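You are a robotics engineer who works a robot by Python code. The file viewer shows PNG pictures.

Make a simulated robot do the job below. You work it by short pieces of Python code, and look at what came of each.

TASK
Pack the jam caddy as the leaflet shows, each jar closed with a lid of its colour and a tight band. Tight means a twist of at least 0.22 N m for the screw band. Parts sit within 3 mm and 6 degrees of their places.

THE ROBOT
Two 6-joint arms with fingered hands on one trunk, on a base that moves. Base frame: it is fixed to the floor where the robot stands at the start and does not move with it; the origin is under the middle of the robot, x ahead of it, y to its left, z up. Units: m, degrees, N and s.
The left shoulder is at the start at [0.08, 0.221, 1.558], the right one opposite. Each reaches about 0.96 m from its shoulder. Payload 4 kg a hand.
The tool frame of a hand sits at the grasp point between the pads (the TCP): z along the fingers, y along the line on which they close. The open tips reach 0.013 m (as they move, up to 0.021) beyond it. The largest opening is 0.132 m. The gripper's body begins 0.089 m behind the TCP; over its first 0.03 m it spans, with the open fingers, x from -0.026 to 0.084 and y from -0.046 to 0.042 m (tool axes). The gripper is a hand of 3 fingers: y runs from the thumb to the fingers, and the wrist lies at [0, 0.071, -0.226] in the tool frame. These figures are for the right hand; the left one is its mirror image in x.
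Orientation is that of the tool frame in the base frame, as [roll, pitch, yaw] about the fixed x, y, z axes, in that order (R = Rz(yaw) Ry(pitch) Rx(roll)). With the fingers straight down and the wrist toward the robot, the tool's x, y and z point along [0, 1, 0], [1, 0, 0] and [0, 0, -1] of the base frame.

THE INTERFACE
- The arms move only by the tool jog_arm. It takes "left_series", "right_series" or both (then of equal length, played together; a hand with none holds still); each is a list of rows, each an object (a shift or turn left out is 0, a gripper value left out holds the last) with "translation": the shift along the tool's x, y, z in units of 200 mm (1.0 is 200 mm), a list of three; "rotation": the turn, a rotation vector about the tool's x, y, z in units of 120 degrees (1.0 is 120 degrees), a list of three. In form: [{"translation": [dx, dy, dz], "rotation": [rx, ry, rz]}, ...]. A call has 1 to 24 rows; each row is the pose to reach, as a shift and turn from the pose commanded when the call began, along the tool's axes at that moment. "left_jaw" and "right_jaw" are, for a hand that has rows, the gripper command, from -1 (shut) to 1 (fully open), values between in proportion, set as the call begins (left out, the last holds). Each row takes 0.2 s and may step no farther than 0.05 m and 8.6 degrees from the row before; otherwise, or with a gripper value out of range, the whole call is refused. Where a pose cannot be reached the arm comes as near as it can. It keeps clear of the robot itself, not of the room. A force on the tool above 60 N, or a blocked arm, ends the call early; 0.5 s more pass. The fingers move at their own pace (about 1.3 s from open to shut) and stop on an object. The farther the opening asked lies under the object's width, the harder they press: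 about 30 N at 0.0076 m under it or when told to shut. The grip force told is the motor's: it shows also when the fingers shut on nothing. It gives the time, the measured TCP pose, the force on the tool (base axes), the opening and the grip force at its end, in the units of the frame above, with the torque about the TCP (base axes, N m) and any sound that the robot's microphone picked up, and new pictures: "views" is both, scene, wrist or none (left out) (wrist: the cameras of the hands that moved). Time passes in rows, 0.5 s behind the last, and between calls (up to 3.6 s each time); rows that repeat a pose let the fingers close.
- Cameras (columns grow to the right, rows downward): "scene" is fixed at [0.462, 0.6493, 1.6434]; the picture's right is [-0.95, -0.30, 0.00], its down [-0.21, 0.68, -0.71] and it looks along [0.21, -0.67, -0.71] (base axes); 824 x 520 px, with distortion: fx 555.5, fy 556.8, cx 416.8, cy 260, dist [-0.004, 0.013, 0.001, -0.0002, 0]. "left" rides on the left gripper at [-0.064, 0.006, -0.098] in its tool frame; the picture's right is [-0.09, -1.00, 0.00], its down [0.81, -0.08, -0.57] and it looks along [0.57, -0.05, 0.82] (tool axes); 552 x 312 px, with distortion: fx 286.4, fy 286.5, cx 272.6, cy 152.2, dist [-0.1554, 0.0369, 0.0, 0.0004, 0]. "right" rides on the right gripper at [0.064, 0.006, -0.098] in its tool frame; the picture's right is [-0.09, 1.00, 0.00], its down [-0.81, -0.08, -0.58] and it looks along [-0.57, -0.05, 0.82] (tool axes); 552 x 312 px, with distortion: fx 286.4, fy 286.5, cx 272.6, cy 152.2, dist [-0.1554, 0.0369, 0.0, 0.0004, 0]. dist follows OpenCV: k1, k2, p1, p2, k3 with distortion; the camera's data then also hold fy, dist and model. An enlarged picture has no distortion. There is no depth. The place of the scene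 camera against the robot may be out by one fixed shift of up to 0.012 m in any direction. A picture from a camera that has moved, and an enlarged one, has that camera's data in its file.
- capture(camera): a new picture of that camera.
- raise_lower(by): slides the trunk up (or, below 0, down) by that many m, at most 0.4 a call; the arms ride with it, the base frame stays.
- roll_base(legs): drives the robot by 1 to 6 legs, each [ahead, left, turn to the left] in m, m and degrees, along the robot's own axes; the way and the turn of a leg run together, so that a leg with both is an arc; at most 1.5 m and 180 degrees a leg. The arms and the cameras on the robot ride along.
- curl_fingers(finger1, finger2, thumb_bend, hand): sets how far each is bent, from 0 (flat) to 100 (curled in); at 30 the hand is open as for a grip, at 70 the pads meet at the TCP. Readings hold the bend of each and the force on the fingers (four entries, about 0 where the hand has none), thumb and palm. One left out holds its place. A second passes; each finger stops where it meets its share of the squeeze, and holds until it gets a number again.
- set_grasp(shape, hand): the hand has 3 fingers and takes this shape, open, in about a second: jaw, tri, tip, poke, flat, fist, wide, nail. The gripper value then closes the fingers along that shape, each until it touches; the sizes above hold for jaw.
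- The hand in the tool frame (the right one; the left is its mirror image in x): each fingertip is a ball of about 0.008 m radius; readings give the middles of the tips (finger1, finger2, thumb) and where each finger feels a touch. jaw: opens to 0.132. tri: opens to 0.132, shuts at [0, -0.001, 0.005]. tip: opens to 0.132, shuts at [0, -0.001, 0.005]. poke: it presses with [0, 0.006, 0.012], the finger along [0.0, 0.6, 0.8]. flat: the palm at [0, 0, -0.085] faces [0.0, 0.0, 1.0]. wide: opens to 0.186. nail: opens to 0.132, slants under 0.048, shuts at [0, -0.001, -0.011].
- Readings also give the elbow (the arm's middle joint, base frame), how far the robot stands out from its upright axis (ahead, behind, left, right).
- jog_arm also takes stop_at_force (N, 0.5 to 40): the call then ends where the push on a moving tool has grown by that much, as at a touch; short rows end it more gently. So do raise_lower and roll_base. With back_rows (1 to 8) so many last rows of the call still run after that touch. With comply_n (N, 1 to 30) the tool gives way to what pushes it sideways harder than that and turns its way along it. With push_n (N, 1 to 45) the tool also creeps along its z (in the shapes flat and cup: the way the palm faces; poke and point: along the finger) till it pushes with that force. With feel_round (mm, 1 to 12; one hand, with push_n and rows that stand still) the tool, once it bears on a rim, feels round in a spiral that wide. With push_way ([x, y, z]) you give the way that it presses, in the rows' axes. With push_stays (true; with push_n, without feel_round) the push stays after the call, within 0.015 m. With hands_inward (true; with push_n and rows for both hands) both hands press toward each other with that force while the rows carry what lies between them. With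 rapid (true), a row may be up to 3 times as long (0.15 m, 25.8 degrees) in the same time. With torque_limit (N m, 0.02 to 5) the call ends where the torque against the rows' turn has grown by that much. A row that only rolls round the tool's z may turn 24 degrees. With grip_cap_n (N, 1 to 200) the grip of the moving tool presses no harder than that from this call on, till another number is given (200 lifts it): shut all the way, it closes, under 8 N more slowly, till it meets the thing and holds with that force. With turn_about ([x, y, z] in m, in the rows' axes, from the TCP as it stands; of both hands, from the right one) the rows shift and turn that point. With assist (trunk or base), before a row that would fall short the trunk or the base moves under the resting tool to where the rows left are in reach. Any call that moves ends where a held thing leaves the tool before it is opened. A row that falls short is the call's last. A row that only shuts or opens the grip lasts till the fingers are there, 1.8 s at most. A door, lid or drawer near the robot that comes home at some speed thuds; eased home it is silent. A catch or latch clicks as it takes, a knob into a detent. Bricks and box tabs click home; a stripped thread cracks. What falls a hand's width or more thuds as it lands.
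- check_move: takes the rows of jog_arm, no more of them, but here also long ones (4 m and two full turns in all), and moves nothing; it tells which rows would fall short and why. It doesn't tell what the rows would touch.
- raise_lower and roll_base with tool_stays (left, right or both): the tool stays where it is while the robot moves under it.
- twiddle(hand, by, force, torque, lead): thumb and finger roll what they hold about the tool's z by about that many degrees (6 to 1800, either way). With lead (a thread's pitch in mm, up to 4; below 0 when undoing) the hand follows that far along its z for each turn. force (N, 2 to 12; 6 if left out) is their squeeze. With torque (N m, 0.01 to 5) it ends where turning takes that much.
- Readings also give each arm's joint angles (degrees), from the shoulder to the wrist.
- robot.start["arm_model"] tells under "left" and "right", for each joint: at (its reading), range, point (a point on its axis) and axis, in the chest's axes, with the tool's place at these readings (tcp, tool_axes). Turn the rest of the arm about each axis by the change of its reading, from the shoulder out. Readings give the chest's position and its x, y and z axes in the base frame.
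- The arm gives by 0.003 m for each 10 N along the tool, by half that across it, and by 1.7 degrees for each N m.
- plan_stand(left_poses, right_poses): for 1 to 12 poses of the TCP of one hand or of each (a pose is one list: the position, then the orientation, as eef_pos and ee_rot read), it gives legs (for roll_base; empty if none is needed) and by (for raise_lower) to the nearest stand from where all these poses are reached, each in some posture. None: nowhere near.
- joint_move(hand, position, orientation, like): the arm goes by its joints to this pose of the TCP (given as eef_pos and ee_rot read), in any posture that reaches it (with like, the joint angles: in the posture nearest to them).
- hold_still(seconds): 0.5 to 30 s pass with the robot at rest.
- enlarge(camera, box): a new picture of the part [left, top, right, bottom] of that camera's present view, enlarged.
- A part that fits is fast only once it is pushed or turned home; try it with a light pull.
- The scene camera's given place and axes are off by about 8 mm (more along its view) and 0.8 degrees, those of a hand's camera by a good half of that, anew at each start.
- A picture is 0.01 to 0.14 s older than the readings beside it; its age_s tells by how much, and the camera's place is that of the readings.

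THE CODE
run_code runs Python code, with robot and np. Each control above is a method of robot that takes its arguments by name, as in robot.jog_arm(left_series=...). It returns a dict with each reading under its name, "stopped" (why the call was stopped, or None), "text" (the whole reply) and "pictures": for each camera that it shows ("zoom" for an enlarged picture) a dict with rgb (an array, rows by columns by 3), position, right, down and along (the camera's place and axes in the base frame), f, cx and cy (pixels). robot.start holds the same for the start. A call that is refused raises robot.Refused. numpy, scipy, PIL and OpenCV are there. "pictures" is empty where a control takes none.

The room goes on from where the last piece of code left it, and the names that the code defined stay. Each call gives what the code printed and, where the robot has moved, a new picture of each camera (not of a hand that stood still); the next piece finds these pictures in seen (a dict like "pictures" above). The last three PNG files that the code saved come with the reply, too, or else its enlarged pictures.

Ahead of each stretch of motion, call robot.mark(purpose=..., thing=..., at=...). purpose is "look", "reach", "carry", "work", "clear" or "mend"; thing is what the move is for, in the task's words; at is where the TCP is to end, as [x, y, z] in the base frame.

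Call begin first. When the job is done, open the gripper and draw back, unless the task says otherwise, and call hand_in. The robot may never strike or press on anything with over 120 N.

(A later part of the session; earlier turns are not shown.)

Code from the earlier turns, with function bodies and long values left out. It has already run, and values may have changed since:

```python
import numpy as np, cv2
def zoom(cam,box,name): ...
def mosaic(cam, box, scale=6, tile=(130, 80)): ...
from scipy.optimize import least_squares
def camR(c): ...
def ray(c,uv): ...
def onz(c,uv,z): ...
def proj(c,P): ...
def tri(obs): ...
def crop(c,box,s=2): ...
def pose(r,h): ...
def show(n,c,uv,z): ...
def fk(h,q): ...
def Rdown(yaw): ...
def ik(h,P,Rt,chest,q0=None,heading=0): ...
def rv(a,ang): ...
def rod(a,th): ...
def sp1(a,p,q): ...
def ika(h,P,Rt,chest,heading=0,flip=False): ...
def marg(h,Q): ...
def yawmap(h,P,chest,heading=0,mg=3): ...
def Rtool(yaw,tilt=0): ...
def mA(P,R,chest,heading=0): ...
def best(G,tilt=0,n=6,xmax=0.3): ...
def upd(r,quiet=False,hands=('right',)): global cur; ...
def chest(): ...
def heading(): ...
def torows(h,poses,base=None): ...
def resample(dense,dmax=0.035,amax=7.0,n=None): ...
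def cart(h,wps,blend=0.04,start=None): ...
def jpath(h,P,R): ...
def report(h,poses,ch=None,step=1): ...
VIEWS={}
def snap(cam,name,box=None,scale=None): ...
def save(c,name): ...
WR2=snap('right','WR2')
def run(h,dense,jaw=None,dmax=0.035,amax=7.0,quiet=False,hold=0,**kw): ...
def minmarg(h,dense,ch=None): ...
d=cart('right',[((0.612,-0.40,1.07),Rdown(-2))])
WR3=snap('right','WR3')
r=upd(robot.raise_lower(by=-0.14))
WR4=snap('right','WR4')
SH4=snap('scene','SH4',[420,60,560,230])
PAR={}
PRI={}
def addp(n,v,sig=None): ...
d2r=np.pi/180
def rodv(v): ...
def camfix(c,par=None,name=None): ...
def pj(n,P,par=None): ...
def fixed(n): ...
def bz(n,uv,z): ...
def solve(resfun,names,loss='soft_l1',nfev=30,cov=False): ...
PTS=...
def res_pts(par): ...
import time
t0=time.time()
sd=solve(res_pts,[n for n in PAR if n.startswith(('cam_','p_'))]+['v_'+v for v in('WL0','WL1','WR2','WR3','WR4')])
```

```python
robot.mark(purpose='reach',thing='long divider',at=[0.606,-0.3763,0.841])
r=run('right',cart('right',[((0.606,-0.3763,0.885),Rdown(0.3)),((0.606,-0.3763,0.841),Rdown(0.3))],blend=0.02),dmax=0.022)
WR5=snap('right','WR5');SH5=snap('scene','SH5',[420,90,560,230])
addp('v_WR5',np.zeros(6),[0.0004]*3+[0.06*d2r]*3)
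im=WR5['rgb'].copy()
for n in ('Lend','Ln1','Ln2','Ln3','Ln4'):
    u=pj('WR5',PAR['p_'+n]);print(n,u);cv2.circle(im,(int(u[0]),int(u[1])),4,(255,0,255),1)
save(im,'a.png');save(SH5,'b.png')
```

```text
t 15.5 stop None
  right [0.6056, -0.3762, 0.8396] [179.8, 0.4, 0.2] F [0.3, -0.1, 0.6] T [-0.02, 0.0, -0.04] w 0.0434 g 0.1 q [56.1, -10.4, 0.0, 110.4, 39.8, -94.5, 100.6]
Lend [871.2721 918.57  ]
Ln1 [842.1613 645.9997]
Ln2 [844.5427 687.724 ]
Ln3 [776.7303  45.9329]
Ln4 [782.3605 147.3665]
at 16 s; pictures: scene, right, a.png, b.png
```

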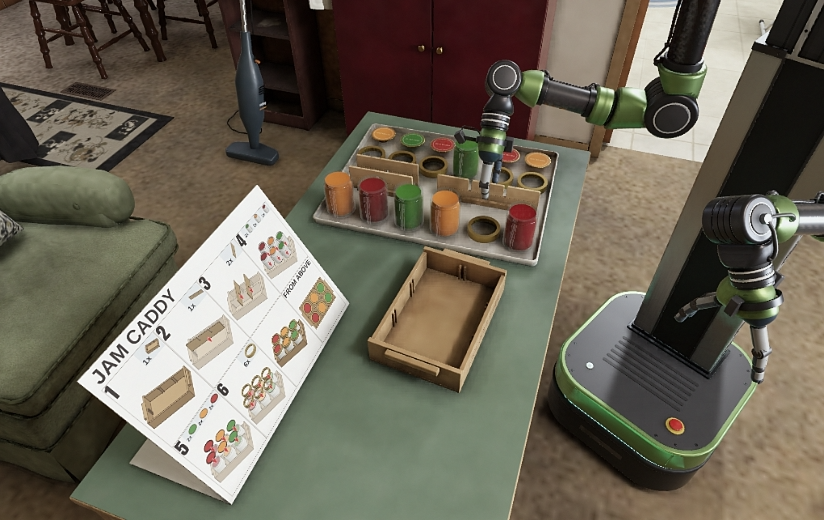

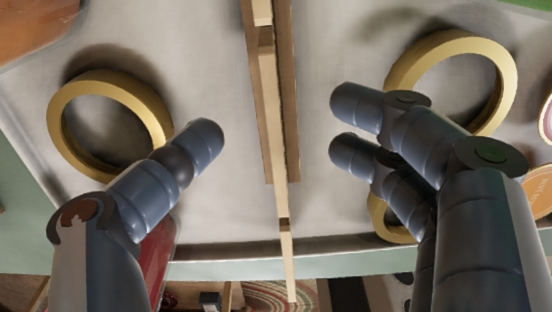

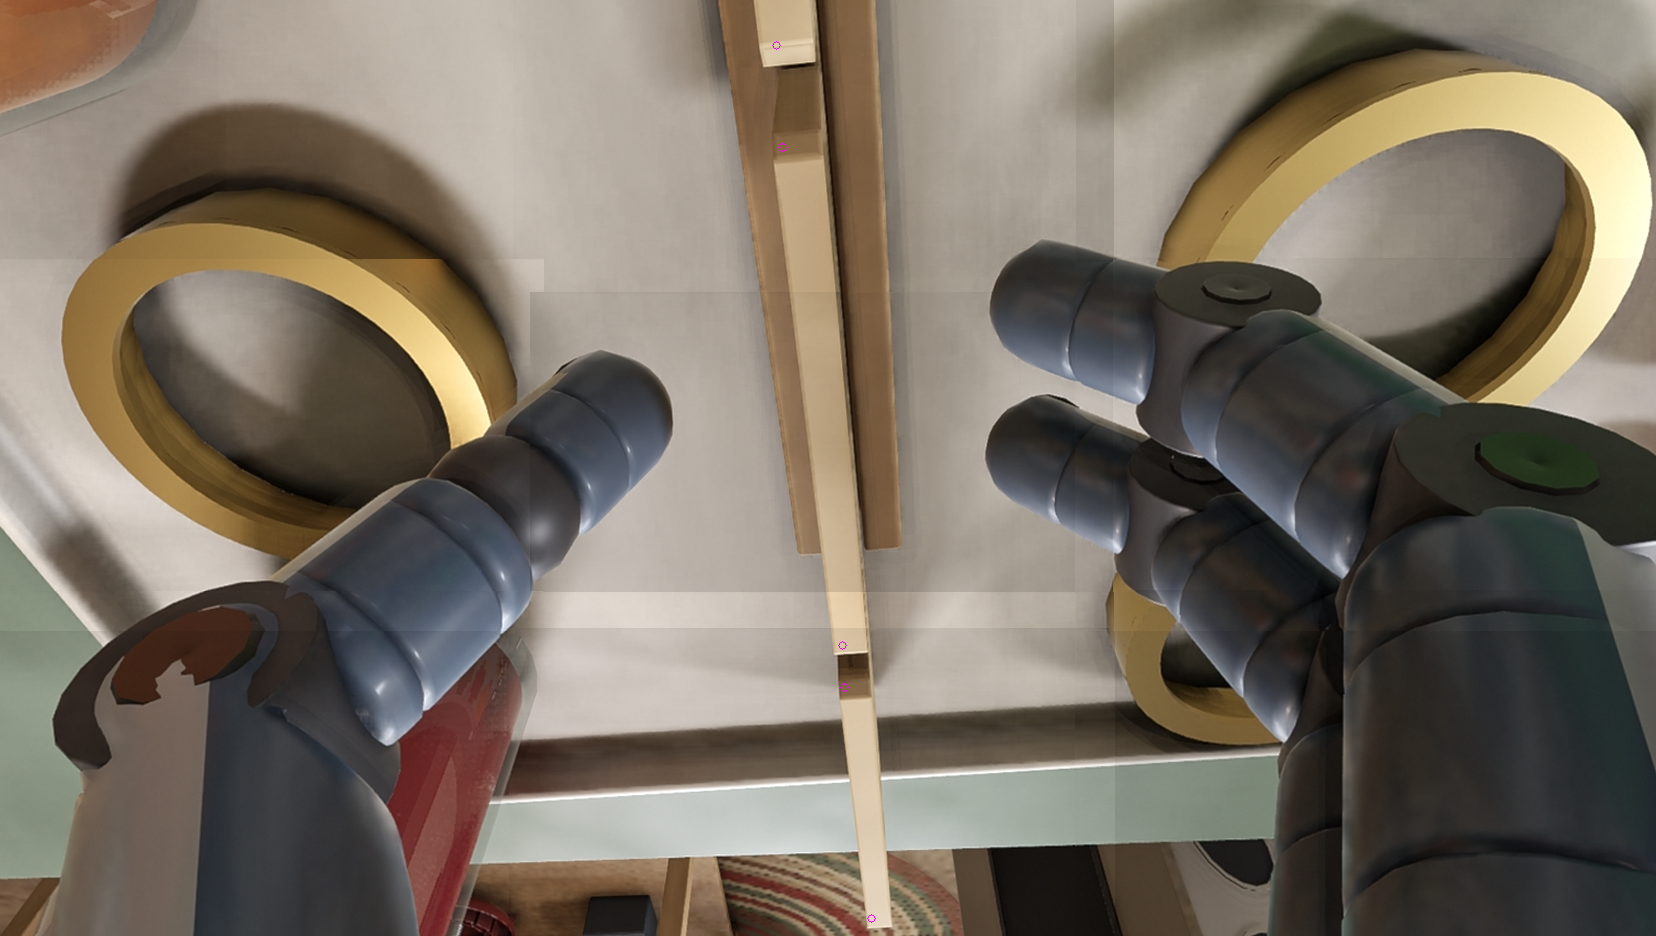

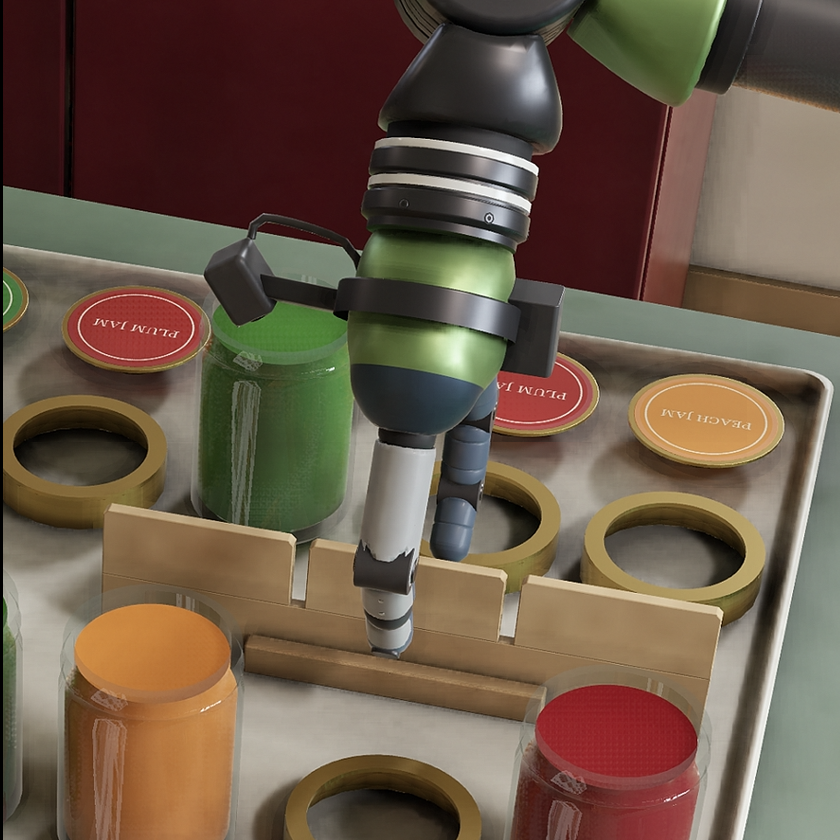

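```python
from scipy.ndimage import map_coordinates, gaussian_filter
def labimg(n):
    c=VIEWS[n]
    if '_lab' not in c:
        l=cv2.cvtColor(c['rgb'],cv2.COLOR_RGB2LAB).astype(np.float32)
        c['_lab']=cv2.GaussianBlur(l,(0,0),0.9)
    return c['_lab']
def edgesearch(n,uv,nrm,w,mode='edge',thr=2.5):
    L=labimg(n);H,W=L.shape[:2]
    ts=np.arange(-w-1.5,w+1.51,0.25);tg=np.stack([-nrm[:,1],nrm[:,0]],1)
    prof=0
    for k in (-2,-1,0,1,2):
        X=uv[:,None,:]+ts[None,:,None]*nrm[:,None,:]+k*tg[:,None,:]
        prof=prof+cv2.remap(L,X[...,0].astype(np.float32),X[...,1].astype(np.float32),cv2.INTER_CUBIC,borderMode=cv2.BORDER_REPLICATE)/5
    if mode=='edge': g=np.linalg.norm(prof[:,4:]-prof[:,:-4],axis=2);tt=ts[2:-2]
    elif mode=='ridge': g=(prof[:,6:-6,0]-0.5*(prof[:,12:,0]+prof[:,:-12,0]))*2;tt=ts[6:-6]
    i=np.argmax(g*np.exp(-0.25*(tt/w)**2),axis=1);ar=np.arange(len(uv))
    ok=(i>0)&(i<g.shape[1]-1)&(g[ar,i]>thr)&(uv[:,0]>w+4)&(uv[:,0]<W-w-4)&(uv[:,1]>w+4)&(uv[:,1]<H-w-4)
    if 'mask' in VIEWS[n]:
        m=VIEWS[n]['mask'];ok&=m[np.clip(uv[:,1].astype(int),0,H-1),np.clip(uv[:,0].astype(int),0,W-1)]==0
    return uv+tt[i][:,None]*nrm,ok
# features: name -> (fun(par,t)->3D points, views{view:t array}, mode)
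FEAT={};EOBS={}
def extract(names,w):
    for fn in names:
        fun,views,mode=FEAT[fn]
        for v,t in views.items():
            uv=pj(v,fun(PAR,t));d=pj(v,fun(PAR,t+1e-4))-uv;d/=np.linalg.norm(d,axis=1)[:,None]
            nrm=np.stack([-d[:,1],d[:,0]],1)
            e,ok=edgesearch(v,uv,nrm,w,mode)
            EOBS[fn,v]=(t[ok],e[ok],nrm[ok])
def res_edges(names,par,sig=1.0):
    out=[np.zeros(0)]
    for fn in names:
        fun,views,mode=FEAT[fn]
        for v in views:
            t,e,nrm=EOBS[fn,v]
            if len(t): out.append(((pj(v,fun(par,t),par)-e)*nrm).sum(1)/sig)
    return np.concatenate(out)
def draw(v,names,box=None,s=1,obs=True):
    im=VIEWS[v]['rgb'];l,t_=0,0
    if box: l,t_,r_,b_=box;im=im[t_:b_,l:r_]
    im=cv2.resize(im,None,fx=s,fy=s,interpolation=cv2.INTER_CUBIC).copy()
    for fn in names:
        fun,views,mode=FEAT[fn]
        if v not in views: continue
        for u in (pj(v,fun(PAR,views[v]))-[l,t_]+0.5)*s-0.5: cv2.circle(im,(int(round(u[0])),int(round(u[1]))),1,(0,255,255),-1)
        if obs and (fn,v) in EOBS:
            for u in (EOBS[fn,v][1]-[l,t_]+0.5)*s-0.5: cv2.circle(im,(int(round(u[0])),int(round(u[1]))),1,(255,0,255),-1)
    return im
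def circ(xy,zf,rf):
    def fun(par,t):
        c=par[xy];r=rf(par)
        return np.stack([c[0]+r*np.cos(t),c[1]+r*np.sin(t),np.full(len(t),zf(par))],1)
    return fun
def arc(a=0,b=360,n=None): return np.radians(np.linspace(a,b,n or max(int((b-a)/12),3),endpoint=False))
# finger mask for the 43 mm opening
m43=np.zeros((936,1656),np.uint8)
cv2.fillPoly(m43,[np.array([(590,340),(660,360),(685,430),(545,590),(410,760),(425,936),(35,936),(40,700),(150,590),(280,570),(480,420)]),np.array([(1040,228),(1240,250),(1335,290),(1450,392),(1656,430),(1656,936),(1255,936),(1265,745),(1140,610),(975,480),(1000,385),(978,300)])],1)
for v in ('WR2','WR3','WR4','WR5'): VIEWS[v]['mask']=m43
addp('band',[0.801,0.0355,0.027,0.015],0.02) # ztop, ro, ri, height
addp('lid',[0.7975,0.032,0.026],0.02)  # z, r, r white ring
addp('jar',[0.86,0.028,0.870,0.031,0.033,0.788],0.02) # z jam, r jam, z rim, r rim, r body, z bottom
BPX=dict(b1=(428,290),b2=(613,320),b3=(800,355),b5=(1190,420),b6=(1393,455),b0=(1102,727))
LPX=dict(l1=(500,173),l2=(675,209),l3=(856,239),l4=(1043,268),l5=(1243,301),l6=(1426,329))
JPX=dict(j1=(225,440),j2=(435,478),j3=(650,517),j4=(872,556),j6=(1337,642),jb=(1001,229))
print(tri([(fixed('T1'),(1102,727)),(fixed('WR3'),(528,140)),(fixed('WR4'),(393,283))]))
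print(tri([(fixed('T1'),(1337,642)),(fixed('WR2'),(1335,88))]))
```

```text
(array([ 0.5935, -0.2763,  0.804 ]), array([0.0019, 0.001 , 0.0009]))
(array([ 0.5107, -0.2587,  0.8807]), array([0.0003, 0.0003]))
at 16 s; pictures: none, as the robot has not moved
```

```python
addp('band',[0.803,0.036,0.028,0.015],0.02)
addp('lid',[0.7975,0.032,0.026],0.02)
addp('jar',[0.8807,0.0285,0.886,0.031,0.034,0.788],0.02)
for n,uv in BPX.items(): addp(n,bz('T1',uv,PAR['band'][0])[:2],0.05)
for n,uv in LPX.items(): addp(n,bz('T1',uv,PAR['lid'][0])[:2],0.05)
for n,uv in JPX.items(): addp(n,bz('T1',uv,PAR['jar'][0])[:2],0.05)
full=arc()
bv=dict(b1={'T1':arc(170,350)},b2={'T1':arc(170,350)},b3={'T1':full},b5={'T1':full,'WR3':full,'WR4':full,'WR5':full,'WR2':full},b6={'T1':full,'WR3':full},b0={'T1':full,'WR3':full,'WR4':full,'WR5':full})
for n in BPX:
    FEAT[n+'o']=(circ(n,lambda p:p['band'][0],lambda p:p['band'][1]),bv[n],'edge')
    FEAT[n+'i']=(circ(n,lambda p:p['band'][0],lambda p:p['band'][2]),bv[n],'edge')
for n in LPX:
    vs={'T1':full if n!='l4' else arc(150,250,12)}
    if n in('l5','l6'): vs.update(WR3=full,WR4=full)
    FEAT[n+'w']=(circ(n,lambda p:p['lid'][0],lambda p:p['lid'][2]),vs,'ridge')
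for n in JPX:
    vs={'T1':arc(170,380)}
    if n=='j6': vs.update(WR2=arc(-60,120))
    FEAT[n+'j']=(circ(n,lambda p:p['jar'][0],lambda p:p['jar'][1]),vs,'edge')
RN=list(FEAT)
save(draw('T1',RN,obs=False),'a.png');save(draw('WR4',RN,obs=False),'b.png');save(draw('WR3',RN,obs=False),'c.png')
```

```text
at 16 s; pictures: a.png, b.png, c.png
```

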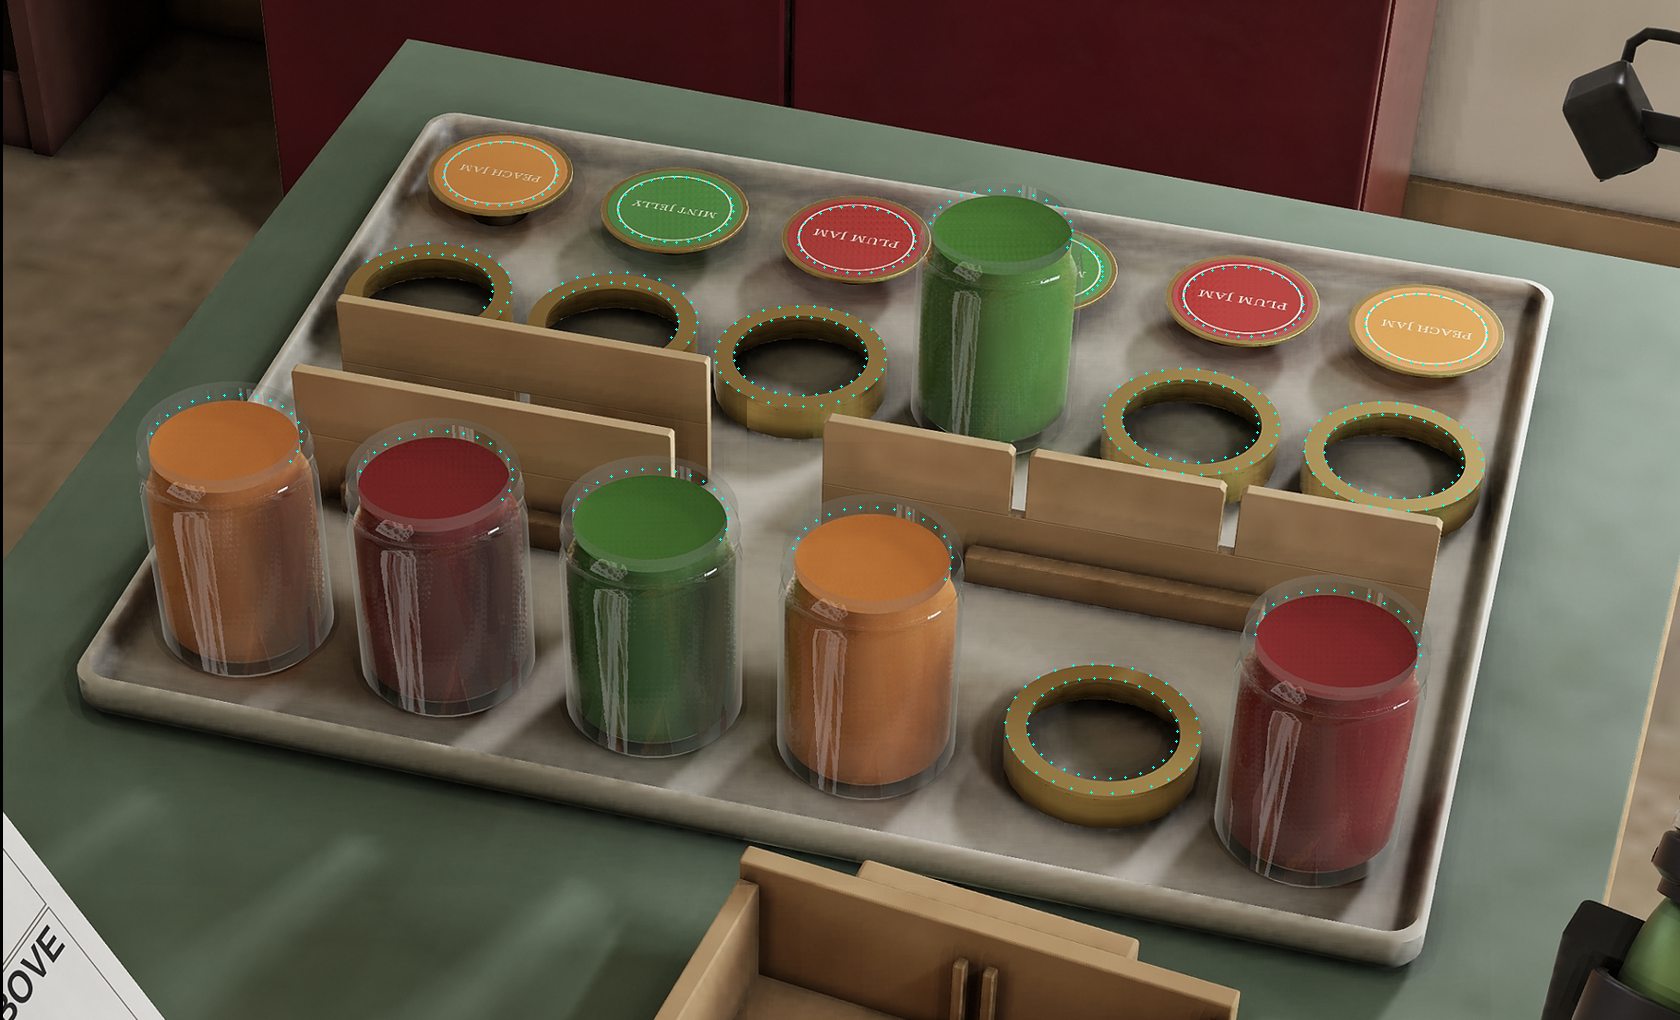

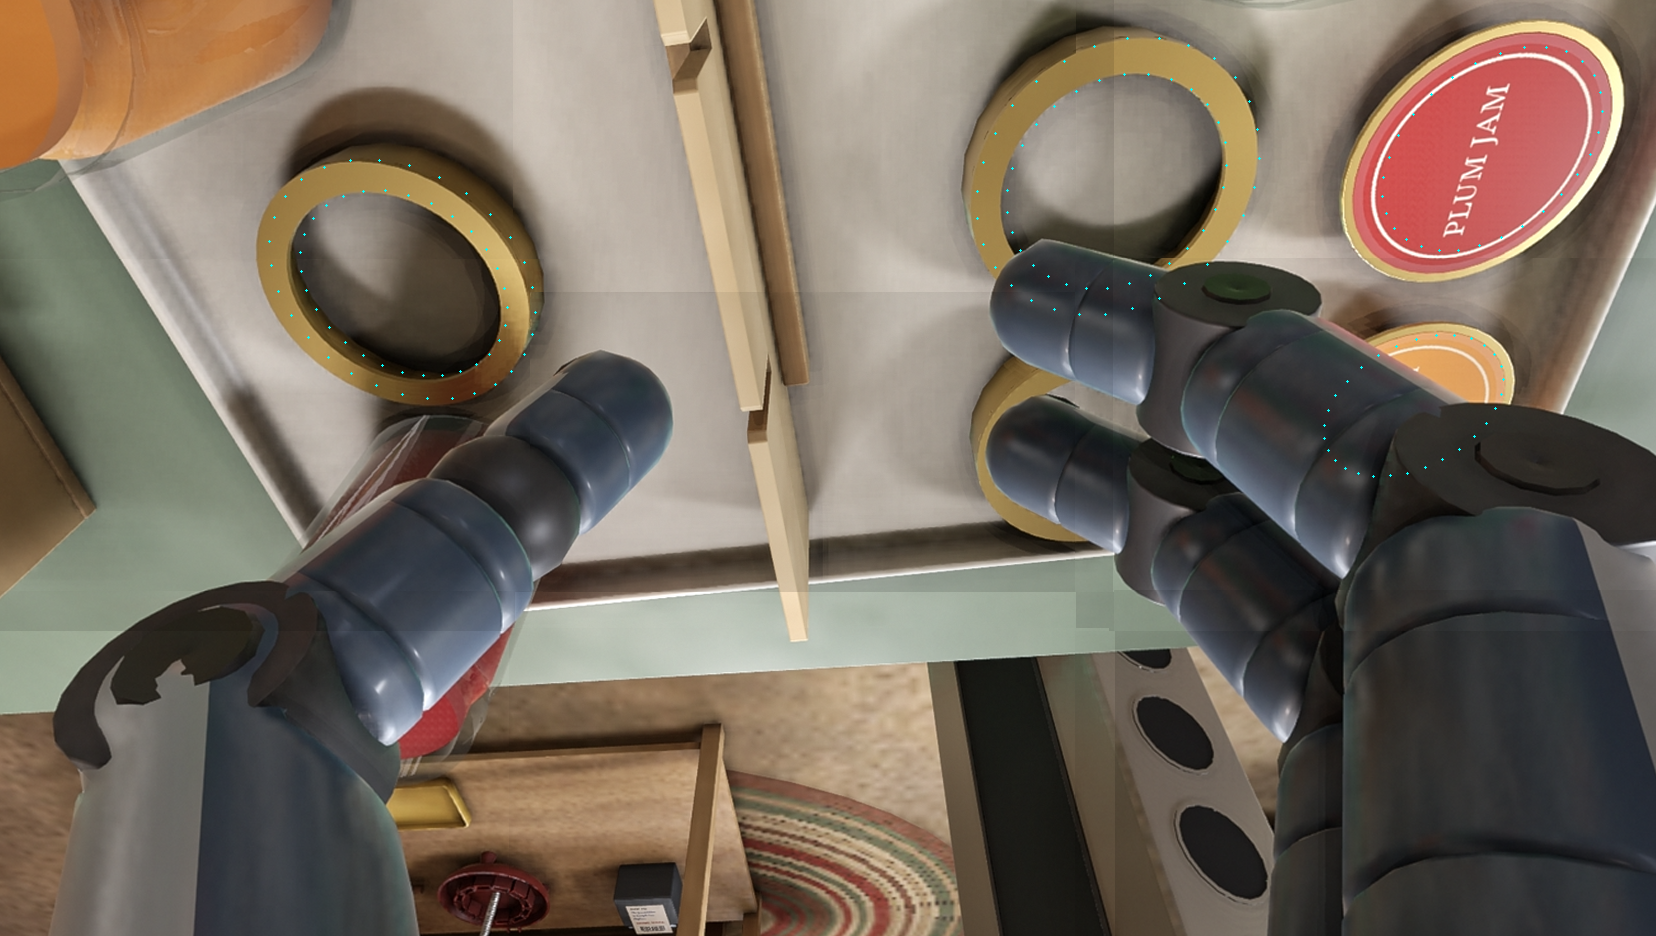

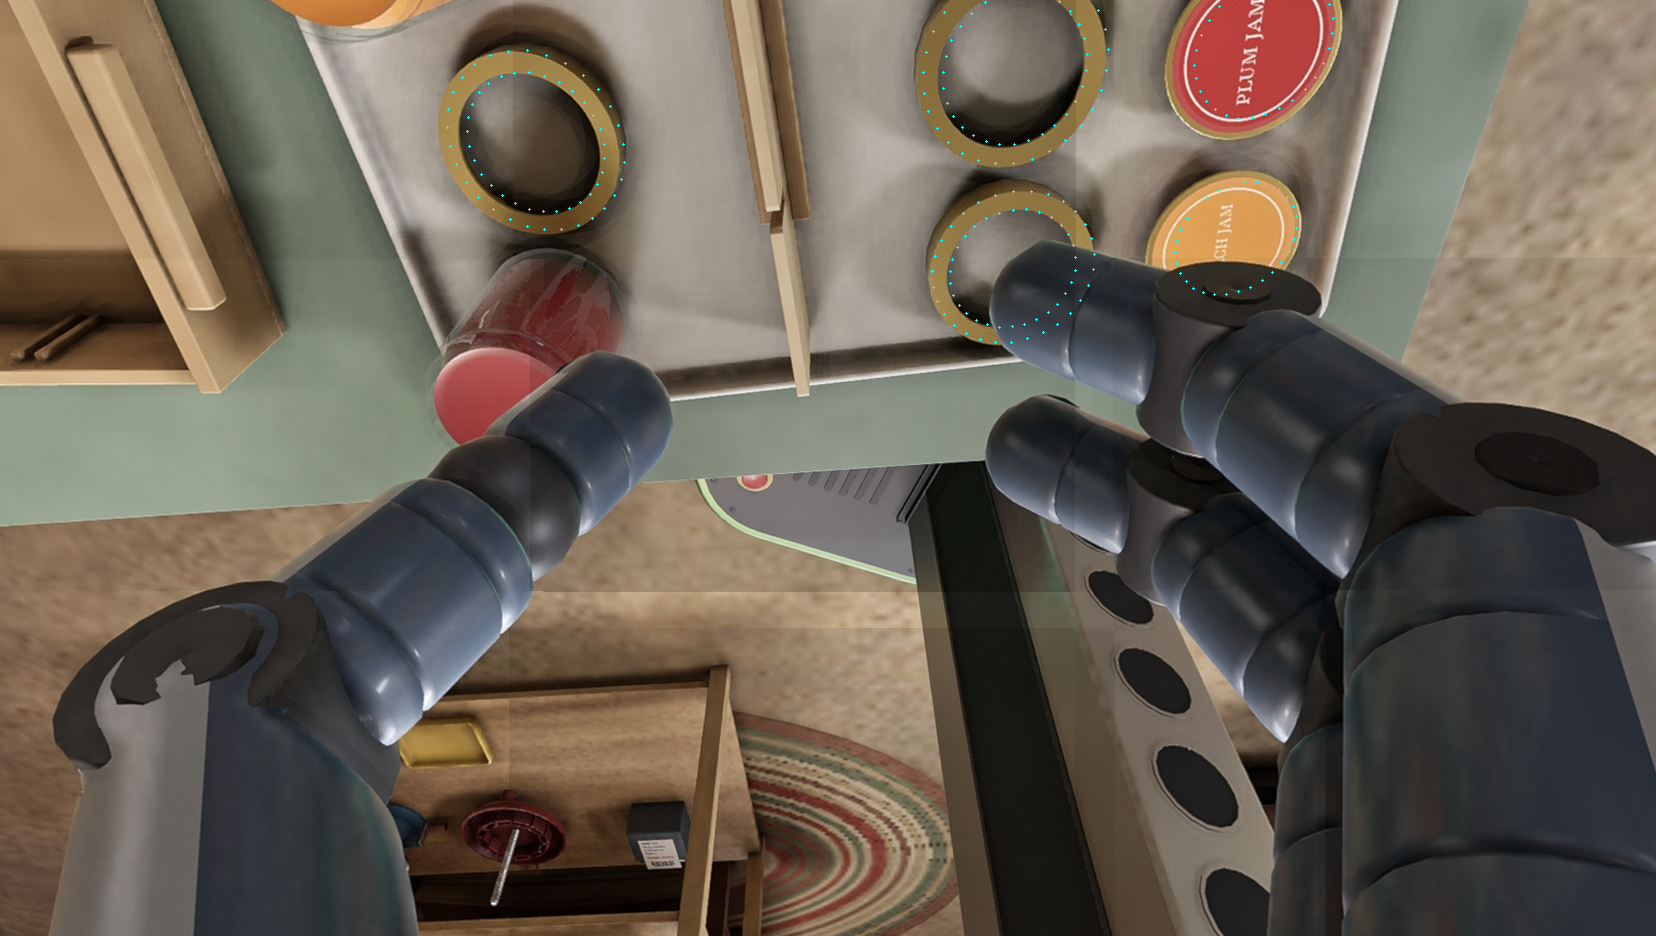

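```python
PTS.pop('lid5');PAR.pop('p_lid5')
addp('band',[0.805,0.036,0.028,0.015],0.02);addp('lid',[0.802,0.032,0.026],0.02);addp('jar',[0.877,0.027,0.886,0.031,0.034,0.788],0.02)
for n,uv in BPX.items(): addp(n,bz('T1',uv,PAR['band'][0])[:2],0.05)
for n,uv in LPX.items(): addp(n,bz('T1',uv,PAR['lid'][0])[:2],0.05)
JPX=dict(j1=(225,447),j2=(435,484),j3=(650,524),j4=(872,564),j6=(1337,647),jb=(1001,237))
for n,uv in JPX.items(): addp(n,bz('T1',uv,PAR['jar'][0])[:2],0.05)
FEAT['j6j'][1].pop('WR2')
for n in JPX: FEAT[n+'j'][1]['T1']=arc(170,380,24)
objs=['band','lid']+list(BPX)+list(LPX)
RB=[f for f in RN if f[0] in 'bl']
t0=time.time()
for w in (7,4):
    extract(RB,w);solve(lambda p:res_edges(RB,p,1.5),objs,loss='cauchy',nfev=8)
extract(RB,4)
sd=solve(lambda p:np.r_[res_edges(RB,p,2.0),res_pts(p)],objs+[n for n in PAR if n.startswith(('cam_','p_','v_'))],loss='soft_l1',nfev=6)
print(time.time()-t0)
def pc():
    for n in ('cam_scene','cam_left','cam_right'):
        if n in sd: print(n,PAR[n][:3]*1000,PAR[n][3:]/d2r,sd[n][:3]*1000,sd[n][3:]/d2r)
pc()
for n in objs: print(n,PAR[n],sd[n]*1000)
for k,(t,e,nrm) in EOBS.items():
    r_=((pj(k[1],FEAT[k[0]][0](PAR,t))-e)*nrm).sum(1);print(k,len(t),np.round(np.median(np.abs(r_)),2) if len(t) else None,end='; ')
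for v in VIEWS:
    if 'v_'+v in PAR: print(v,PAR['v_'+v][:3]*1000,PAR['v_'+v][3:]/d2r)
save(draw('WR5',RB),'a.png');save(draw('T1',RN,box=[750,180,1550,900],s=2,obs=False),'b.png')
```

```text
12.091079473495483
cam_scene [ 4.6731  4.1953 -2.0059] [-0.4344 -0.2067  0.479 ] [1.9438 2.4494 2.7053] [0.1006 0.0988 0.0997]
cam_left [ 1.488   2.7718 -0.8301] [-0.2023  0.4065 -0.2605] [1.1654 1.4934 1.8041] [0.1593 0.1709 0.1306]
cam_right [-1.7198  0.1718  2.5739] [-0.3019  0.2582 -0.2821] [0.9311 1.4823 1.8223] [0.1181 0.103  0.0881]
band [0.8042 0.0366 0.0285 0.015 ] [ 2.1613  0.0713  0.0632 20.    ]
lid [0.8035 0.032  0.0254] [ 2.2034 20.      0.0734]
b1 [ 0.9328 -0.4689] [1.1477 1.5151]
b2 [ 0.8491 -0.4699] [1.0443 1.3065]
b3 [ 0.7652 -0.4712] [0.9611 1.0677]
b5 [ 0.5975 -0.4727] [0.8993 0.7539]
b6 [ 0.5136 -0.4737] [0.9224 0.7246]
b0 [ 0.592  -0.2764] [0.6679 0.6178]
l1 [ 0.9349 -0.5687] [1.2517 1.6177]
l2 [ 0.8502 -0.5633] [1.156  1.3984]
l3 [ 0.7661 -0.5641] [1.0993 1.2112]
l4 [ 0.6822 -0.5649] [1.0992 1.2039]
l5 [ 0.5936 -0.5661] [1.0409 0.8362]
l6 [ 0.5145 -0.5665] [1.062  0.8168]
('b1o', 'T1') 15 0.82; ('b1i', 'T1') 15 1.42; ('b2o', 'T1') 15 0.48; ('b2i', 'T1') 15 0.98; ('b3o', 'T1') 27 0.15; ('b3i', 'T1') 30 0.3; ('b5o', 'T1') 29 0.2; ('b5o', 'WR3') 22 0.29; ('b5o', 'WR4') 21 0.65; ('b5o', 'WR5') 5 1.01; ('b5o', 'WR2') 13 0.77; ('b5i', 'T1') 30 0.33; ('b5i', 'WR3') 24 0.15; ('b5i', 'WR4') 21 0.37; ('b5i', 'WR5') 9 0.39; ('b5i', 'WR2') 19 0.24; ('b6o', 'T1') 30 0.21; ('b6o', 'WR3') 19 0.3; ('b6i', 'T1') 30 0.3; ('b6i', 'WR3') 18 0.07; ('b0o', 'T1') 30 0.25; ('b0o', 'WR3') 30 0.19; ('b0o', 'WR4') 30 0.25; ('b0o', 'WR5') 13 1.17; ('b0i', 'T1') 30 0.32; ('b0i', 'WR3') 30 0.26; ('b0i', 'WR4') 30 0.74; ('b0i', 'WR5') 15 1.73; ('l1w', 'T1') 30 0.02; ('l2w', 'T1') 30 0.01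; ('l3w', 'T1') 30 0.02; ('l4w', 'T1') 12 0.0; ('l5w', 'T1') 30 0.08; ('l5w', 'WR3') 22 0.11; ('l5w', 'WR4') 30 0.11; ('l6w', 'T1') 30 0.08; ('l6w', 'WR3') 16 0.03; ('l6w', 'WR4') 7 0.07; WL0 [ 0.0304 -0.0348  0.1039] [ 0.0089 -0.0051 -0.0061]
WR0 [ 0.  0. -0.] [ 0. -0. -0.]
WL1 [ 0.0773  0.0408 -0.0636] [0.0106 0.0021 0.0162]
WR1 [ 0. -0. -0.] [-0. -0. -0.]
WR2 [-0.0802  0.0358 -0.0694] [ 0.0118  0.0121 -0.0003]
WR3 [-0.0042  0.1186 -0.0597] [ 0.0196 -0.0011  0.0043]
WR4 [-0.2005 -0.1487  0.0479] [-0.0199  0.0182  0.0083]
WR5 [ 0.1875 -0.0174  0.0438] [-0.016  -0.0061 -0.0037]
at 16 s; pictures: a.png, b.png
```

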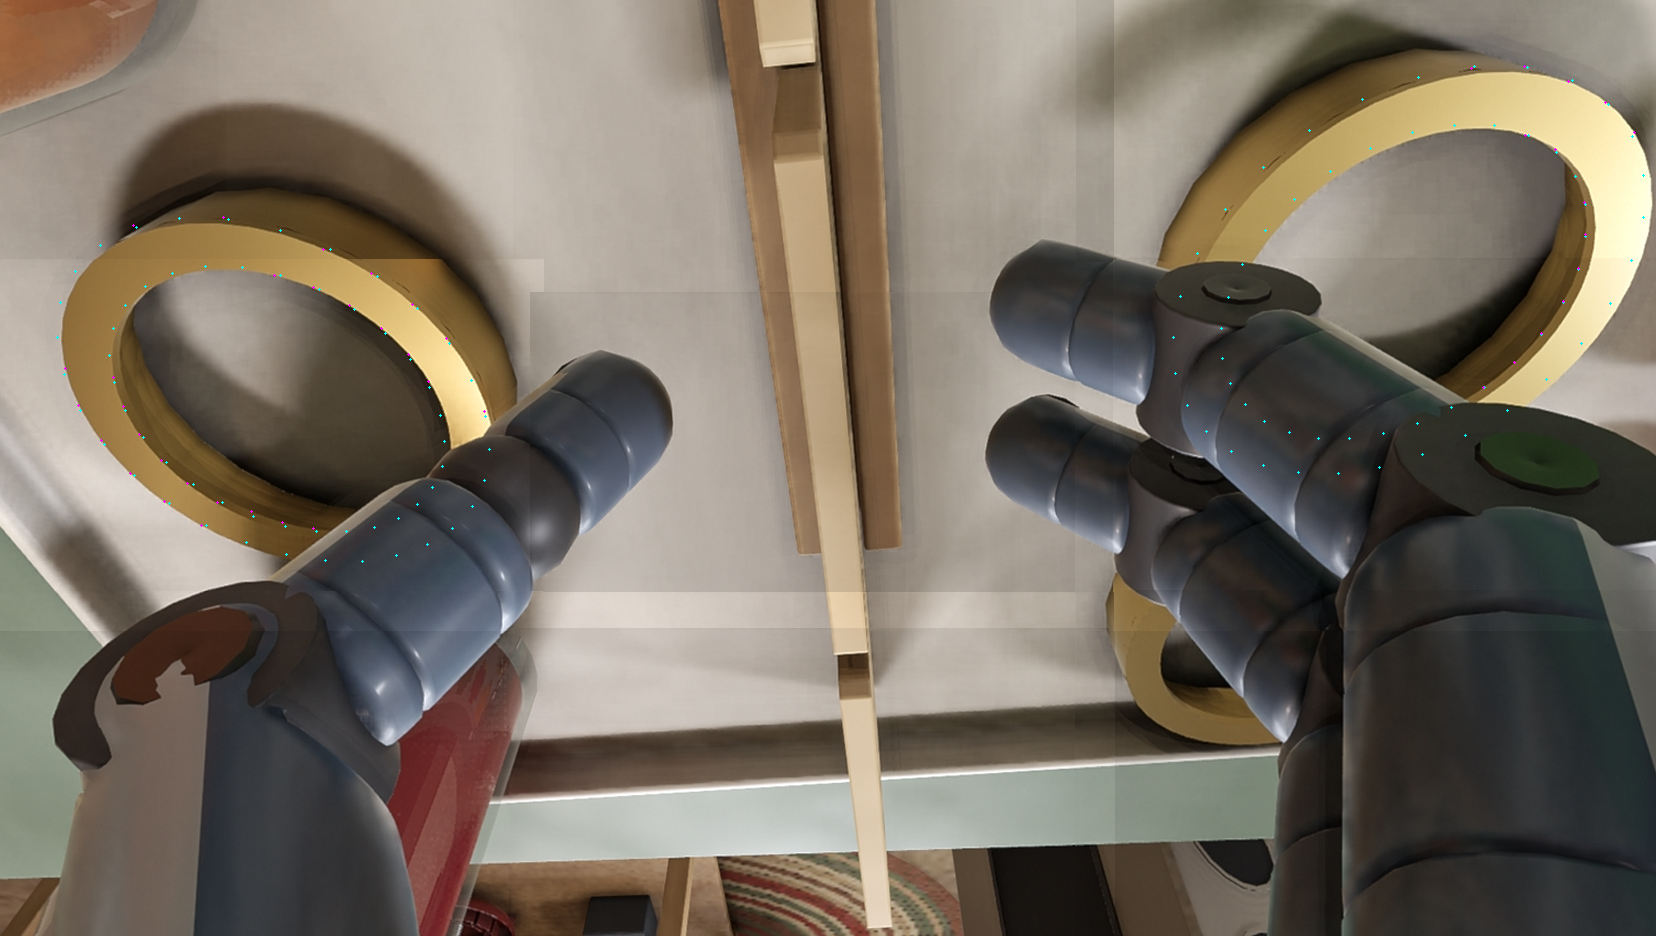

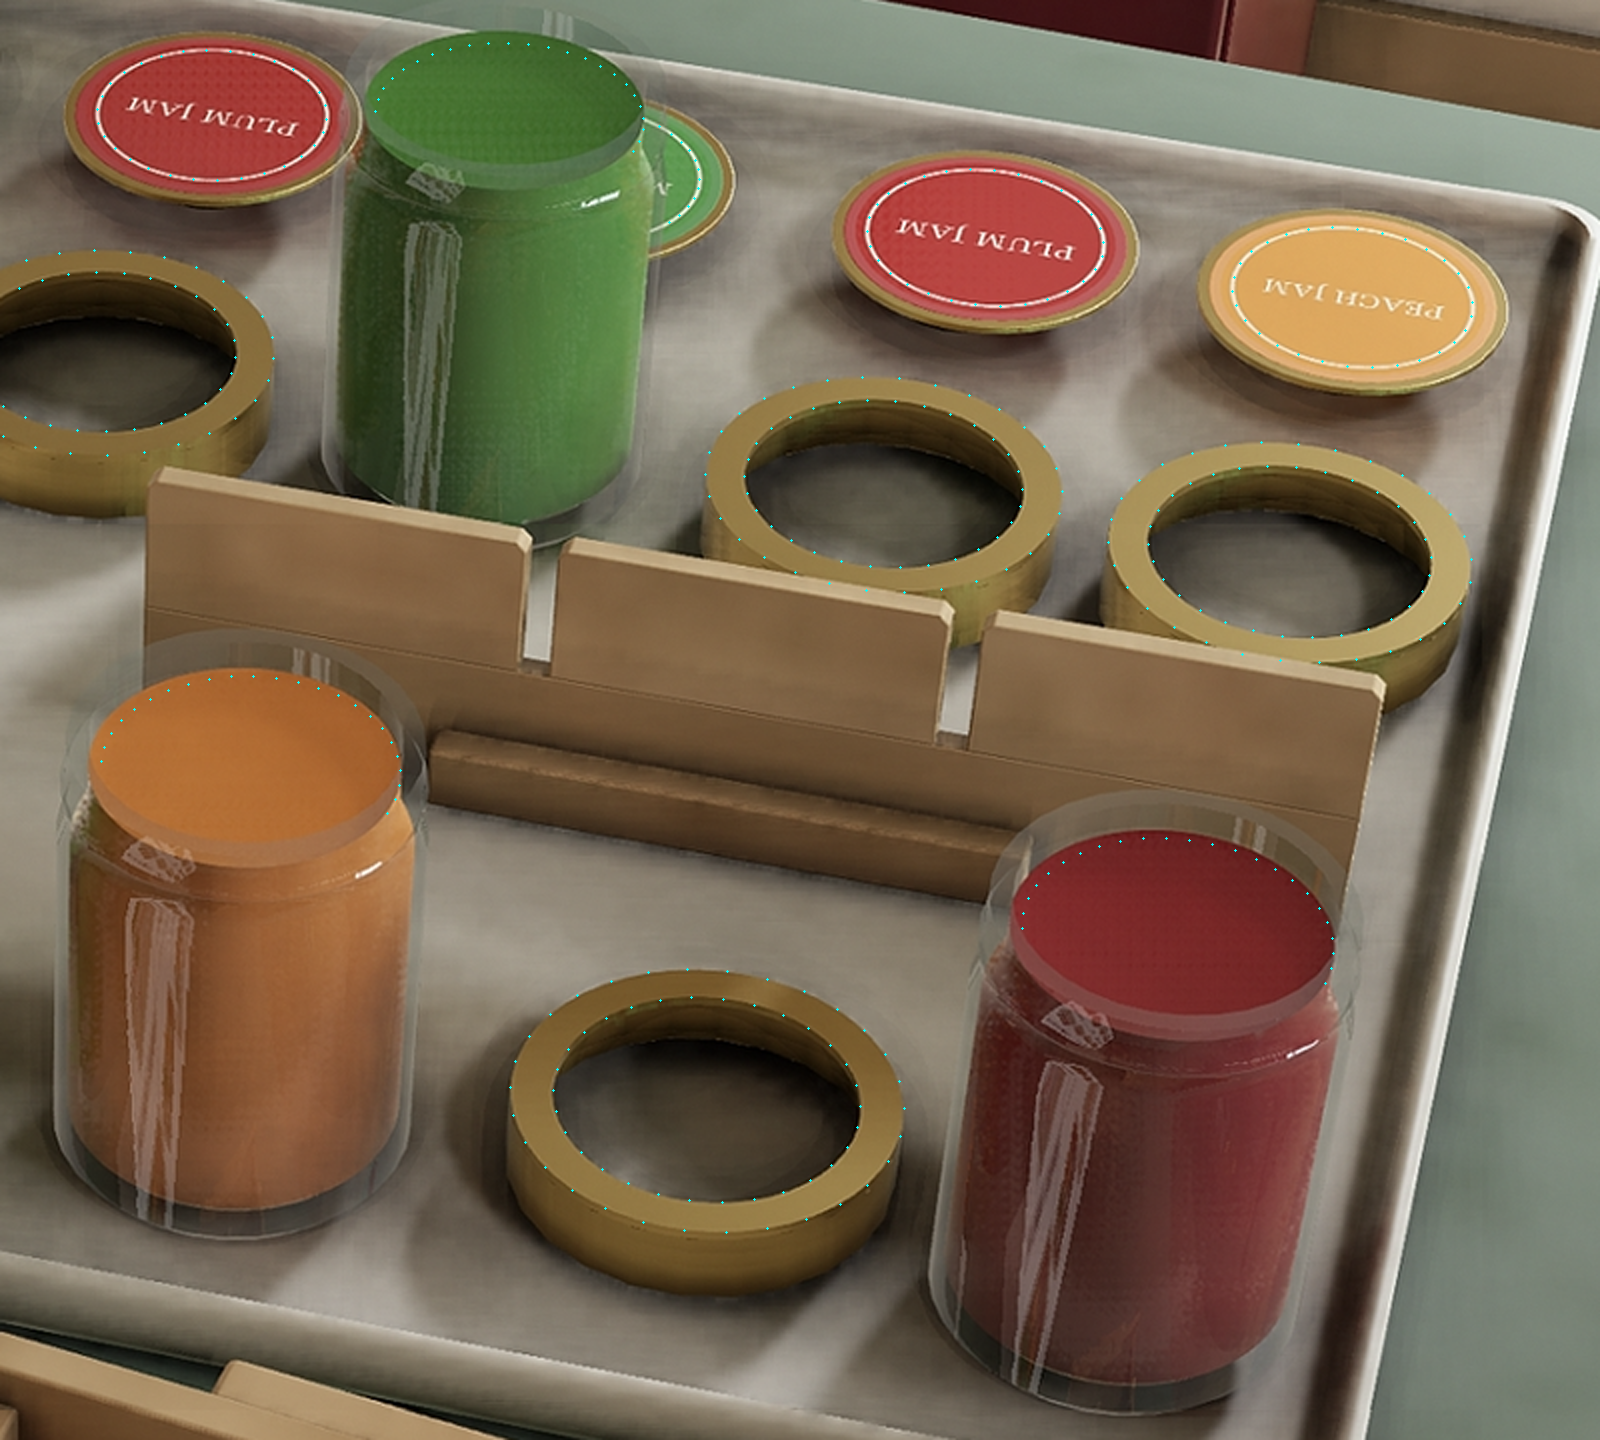

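```python
FEAT['b0b']=(circ('b0',lambda p:p['band'][0]-p['band'][3],lambda p:p['band'][1]),{'T1':arc(40,150,16),'WR4':arc(-70,10,10),'WR5':arc(-70,10,10)},'edge')
RB.append('b0b')
ALLC=lambda:[n for n in PAR if n.startswith(('cam_','p_','v_'))]
for w in (8,5):
    extract(RB,w);sd=solve(lambda p:np.r_[res_edges(RB,p,1.5),res_pts(p)],objs+ALLC(),loss='cauchy',nfev=6)
pc();print(PAR['band'],PAR['lid'])
for v in ('WR2','WR3','WR4','WR5'): print(v,PAR['v_'+v][:3]*1000,PAR['v_'+v][3:]/d2r,np.median(np.abs(np.concatenate([((pj(k[1],FEAT[k[0]][0](PAR,t))-e)*nrm).sum(1) for k,(t,e,nrm) in EOBS.items() if k[1]==v]))))
ztray=PAR['band'][0]-PAR['band'][3]
addp('jar',[0.875,0.0278,0.882,0.0325,0.034,ztray+0.001],[0.02,0.02,0.02,0.02,0.02,0.0003])
JPX=dict(j1=(225,445),j2=(435,482),j3=(650,521),j4=(872,562),j6=(1337,645),jb=(1001,234))
for n,uv in JPX.items(): addp(n,bz('T1',uv,PAR['jar'][0])[:2],0.05)
RJ=[]
for n in JPX:
    FEAT[n+'j'][1]['T1']=arc(170,370,24);RJ.append(n+'j')
    if n!='jb': FEAT[n+'b']=(circ(n,lambda p:p['jar'][5],lambda p:p['jar'][4]),{'T1':arc(40,150,16)},'edge');RJ.append(n+'b')
    FEAT[n+'r']=(circ(n,lambda p:p['jar'][2],lambda p:p['jar'][3]),{'T1':arc(0,360,40)},'edge');RJ.append(n+'r')
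FEAT['j6r'][1]['WR2']=arc(0,360,40);FEAT['j6j'][1]['WR2']=arc(0,360,40)
save(draw('T1',RJ,box=[750,450,1500,920],s=2,obs=False),'a.png');save(draw('WR2',RJ,box=[1080,0,1520,260],s=3,obs=False),'b.png')
```

```text
cam_scene [ 5.02    3.4825 -2.4714] [-0.4598 -0.2222  0.4701] [1.7856 2.2527 2.5422] [0.0862 0.0907 0.0915]
cam_left [ 1.4389  2.5581 -1.1277] [-0.2214  0.4049 -0.2512] [1.198  1.5018 1.8014] [0.1628 0.1759 0.1327]
cam_right [-2.8536  0.1791  2.629 ] [-0.2711  0.3631 -0.25  ] [0.8417 1.4534 1.8041] [0.1016 0.0883 0.0859]
[0.8046 0.0365 0.0286 0.0162] [0.8039 0.032  0.0254]
WR2 [-0.0118  0.025  -0.0222] [0.0069 0.0045 0.0008] 0.3174860508603883
WR3 [-0.165   0.0606  0.0439] [ 0.0151  0.0238 -0.0043] 0.22123379156093423
WR4 [-0.3834 -0.4201  0.2256] [-0.0228  0.0366  0.007 ] 0.23081702800498788
WR5 [ 0.4935  0.4073 -0.289 ] [-0.0004 -0.05    0.006 ] 0.3881015184367036
at 16 s; pictures: a.png, b.png
```

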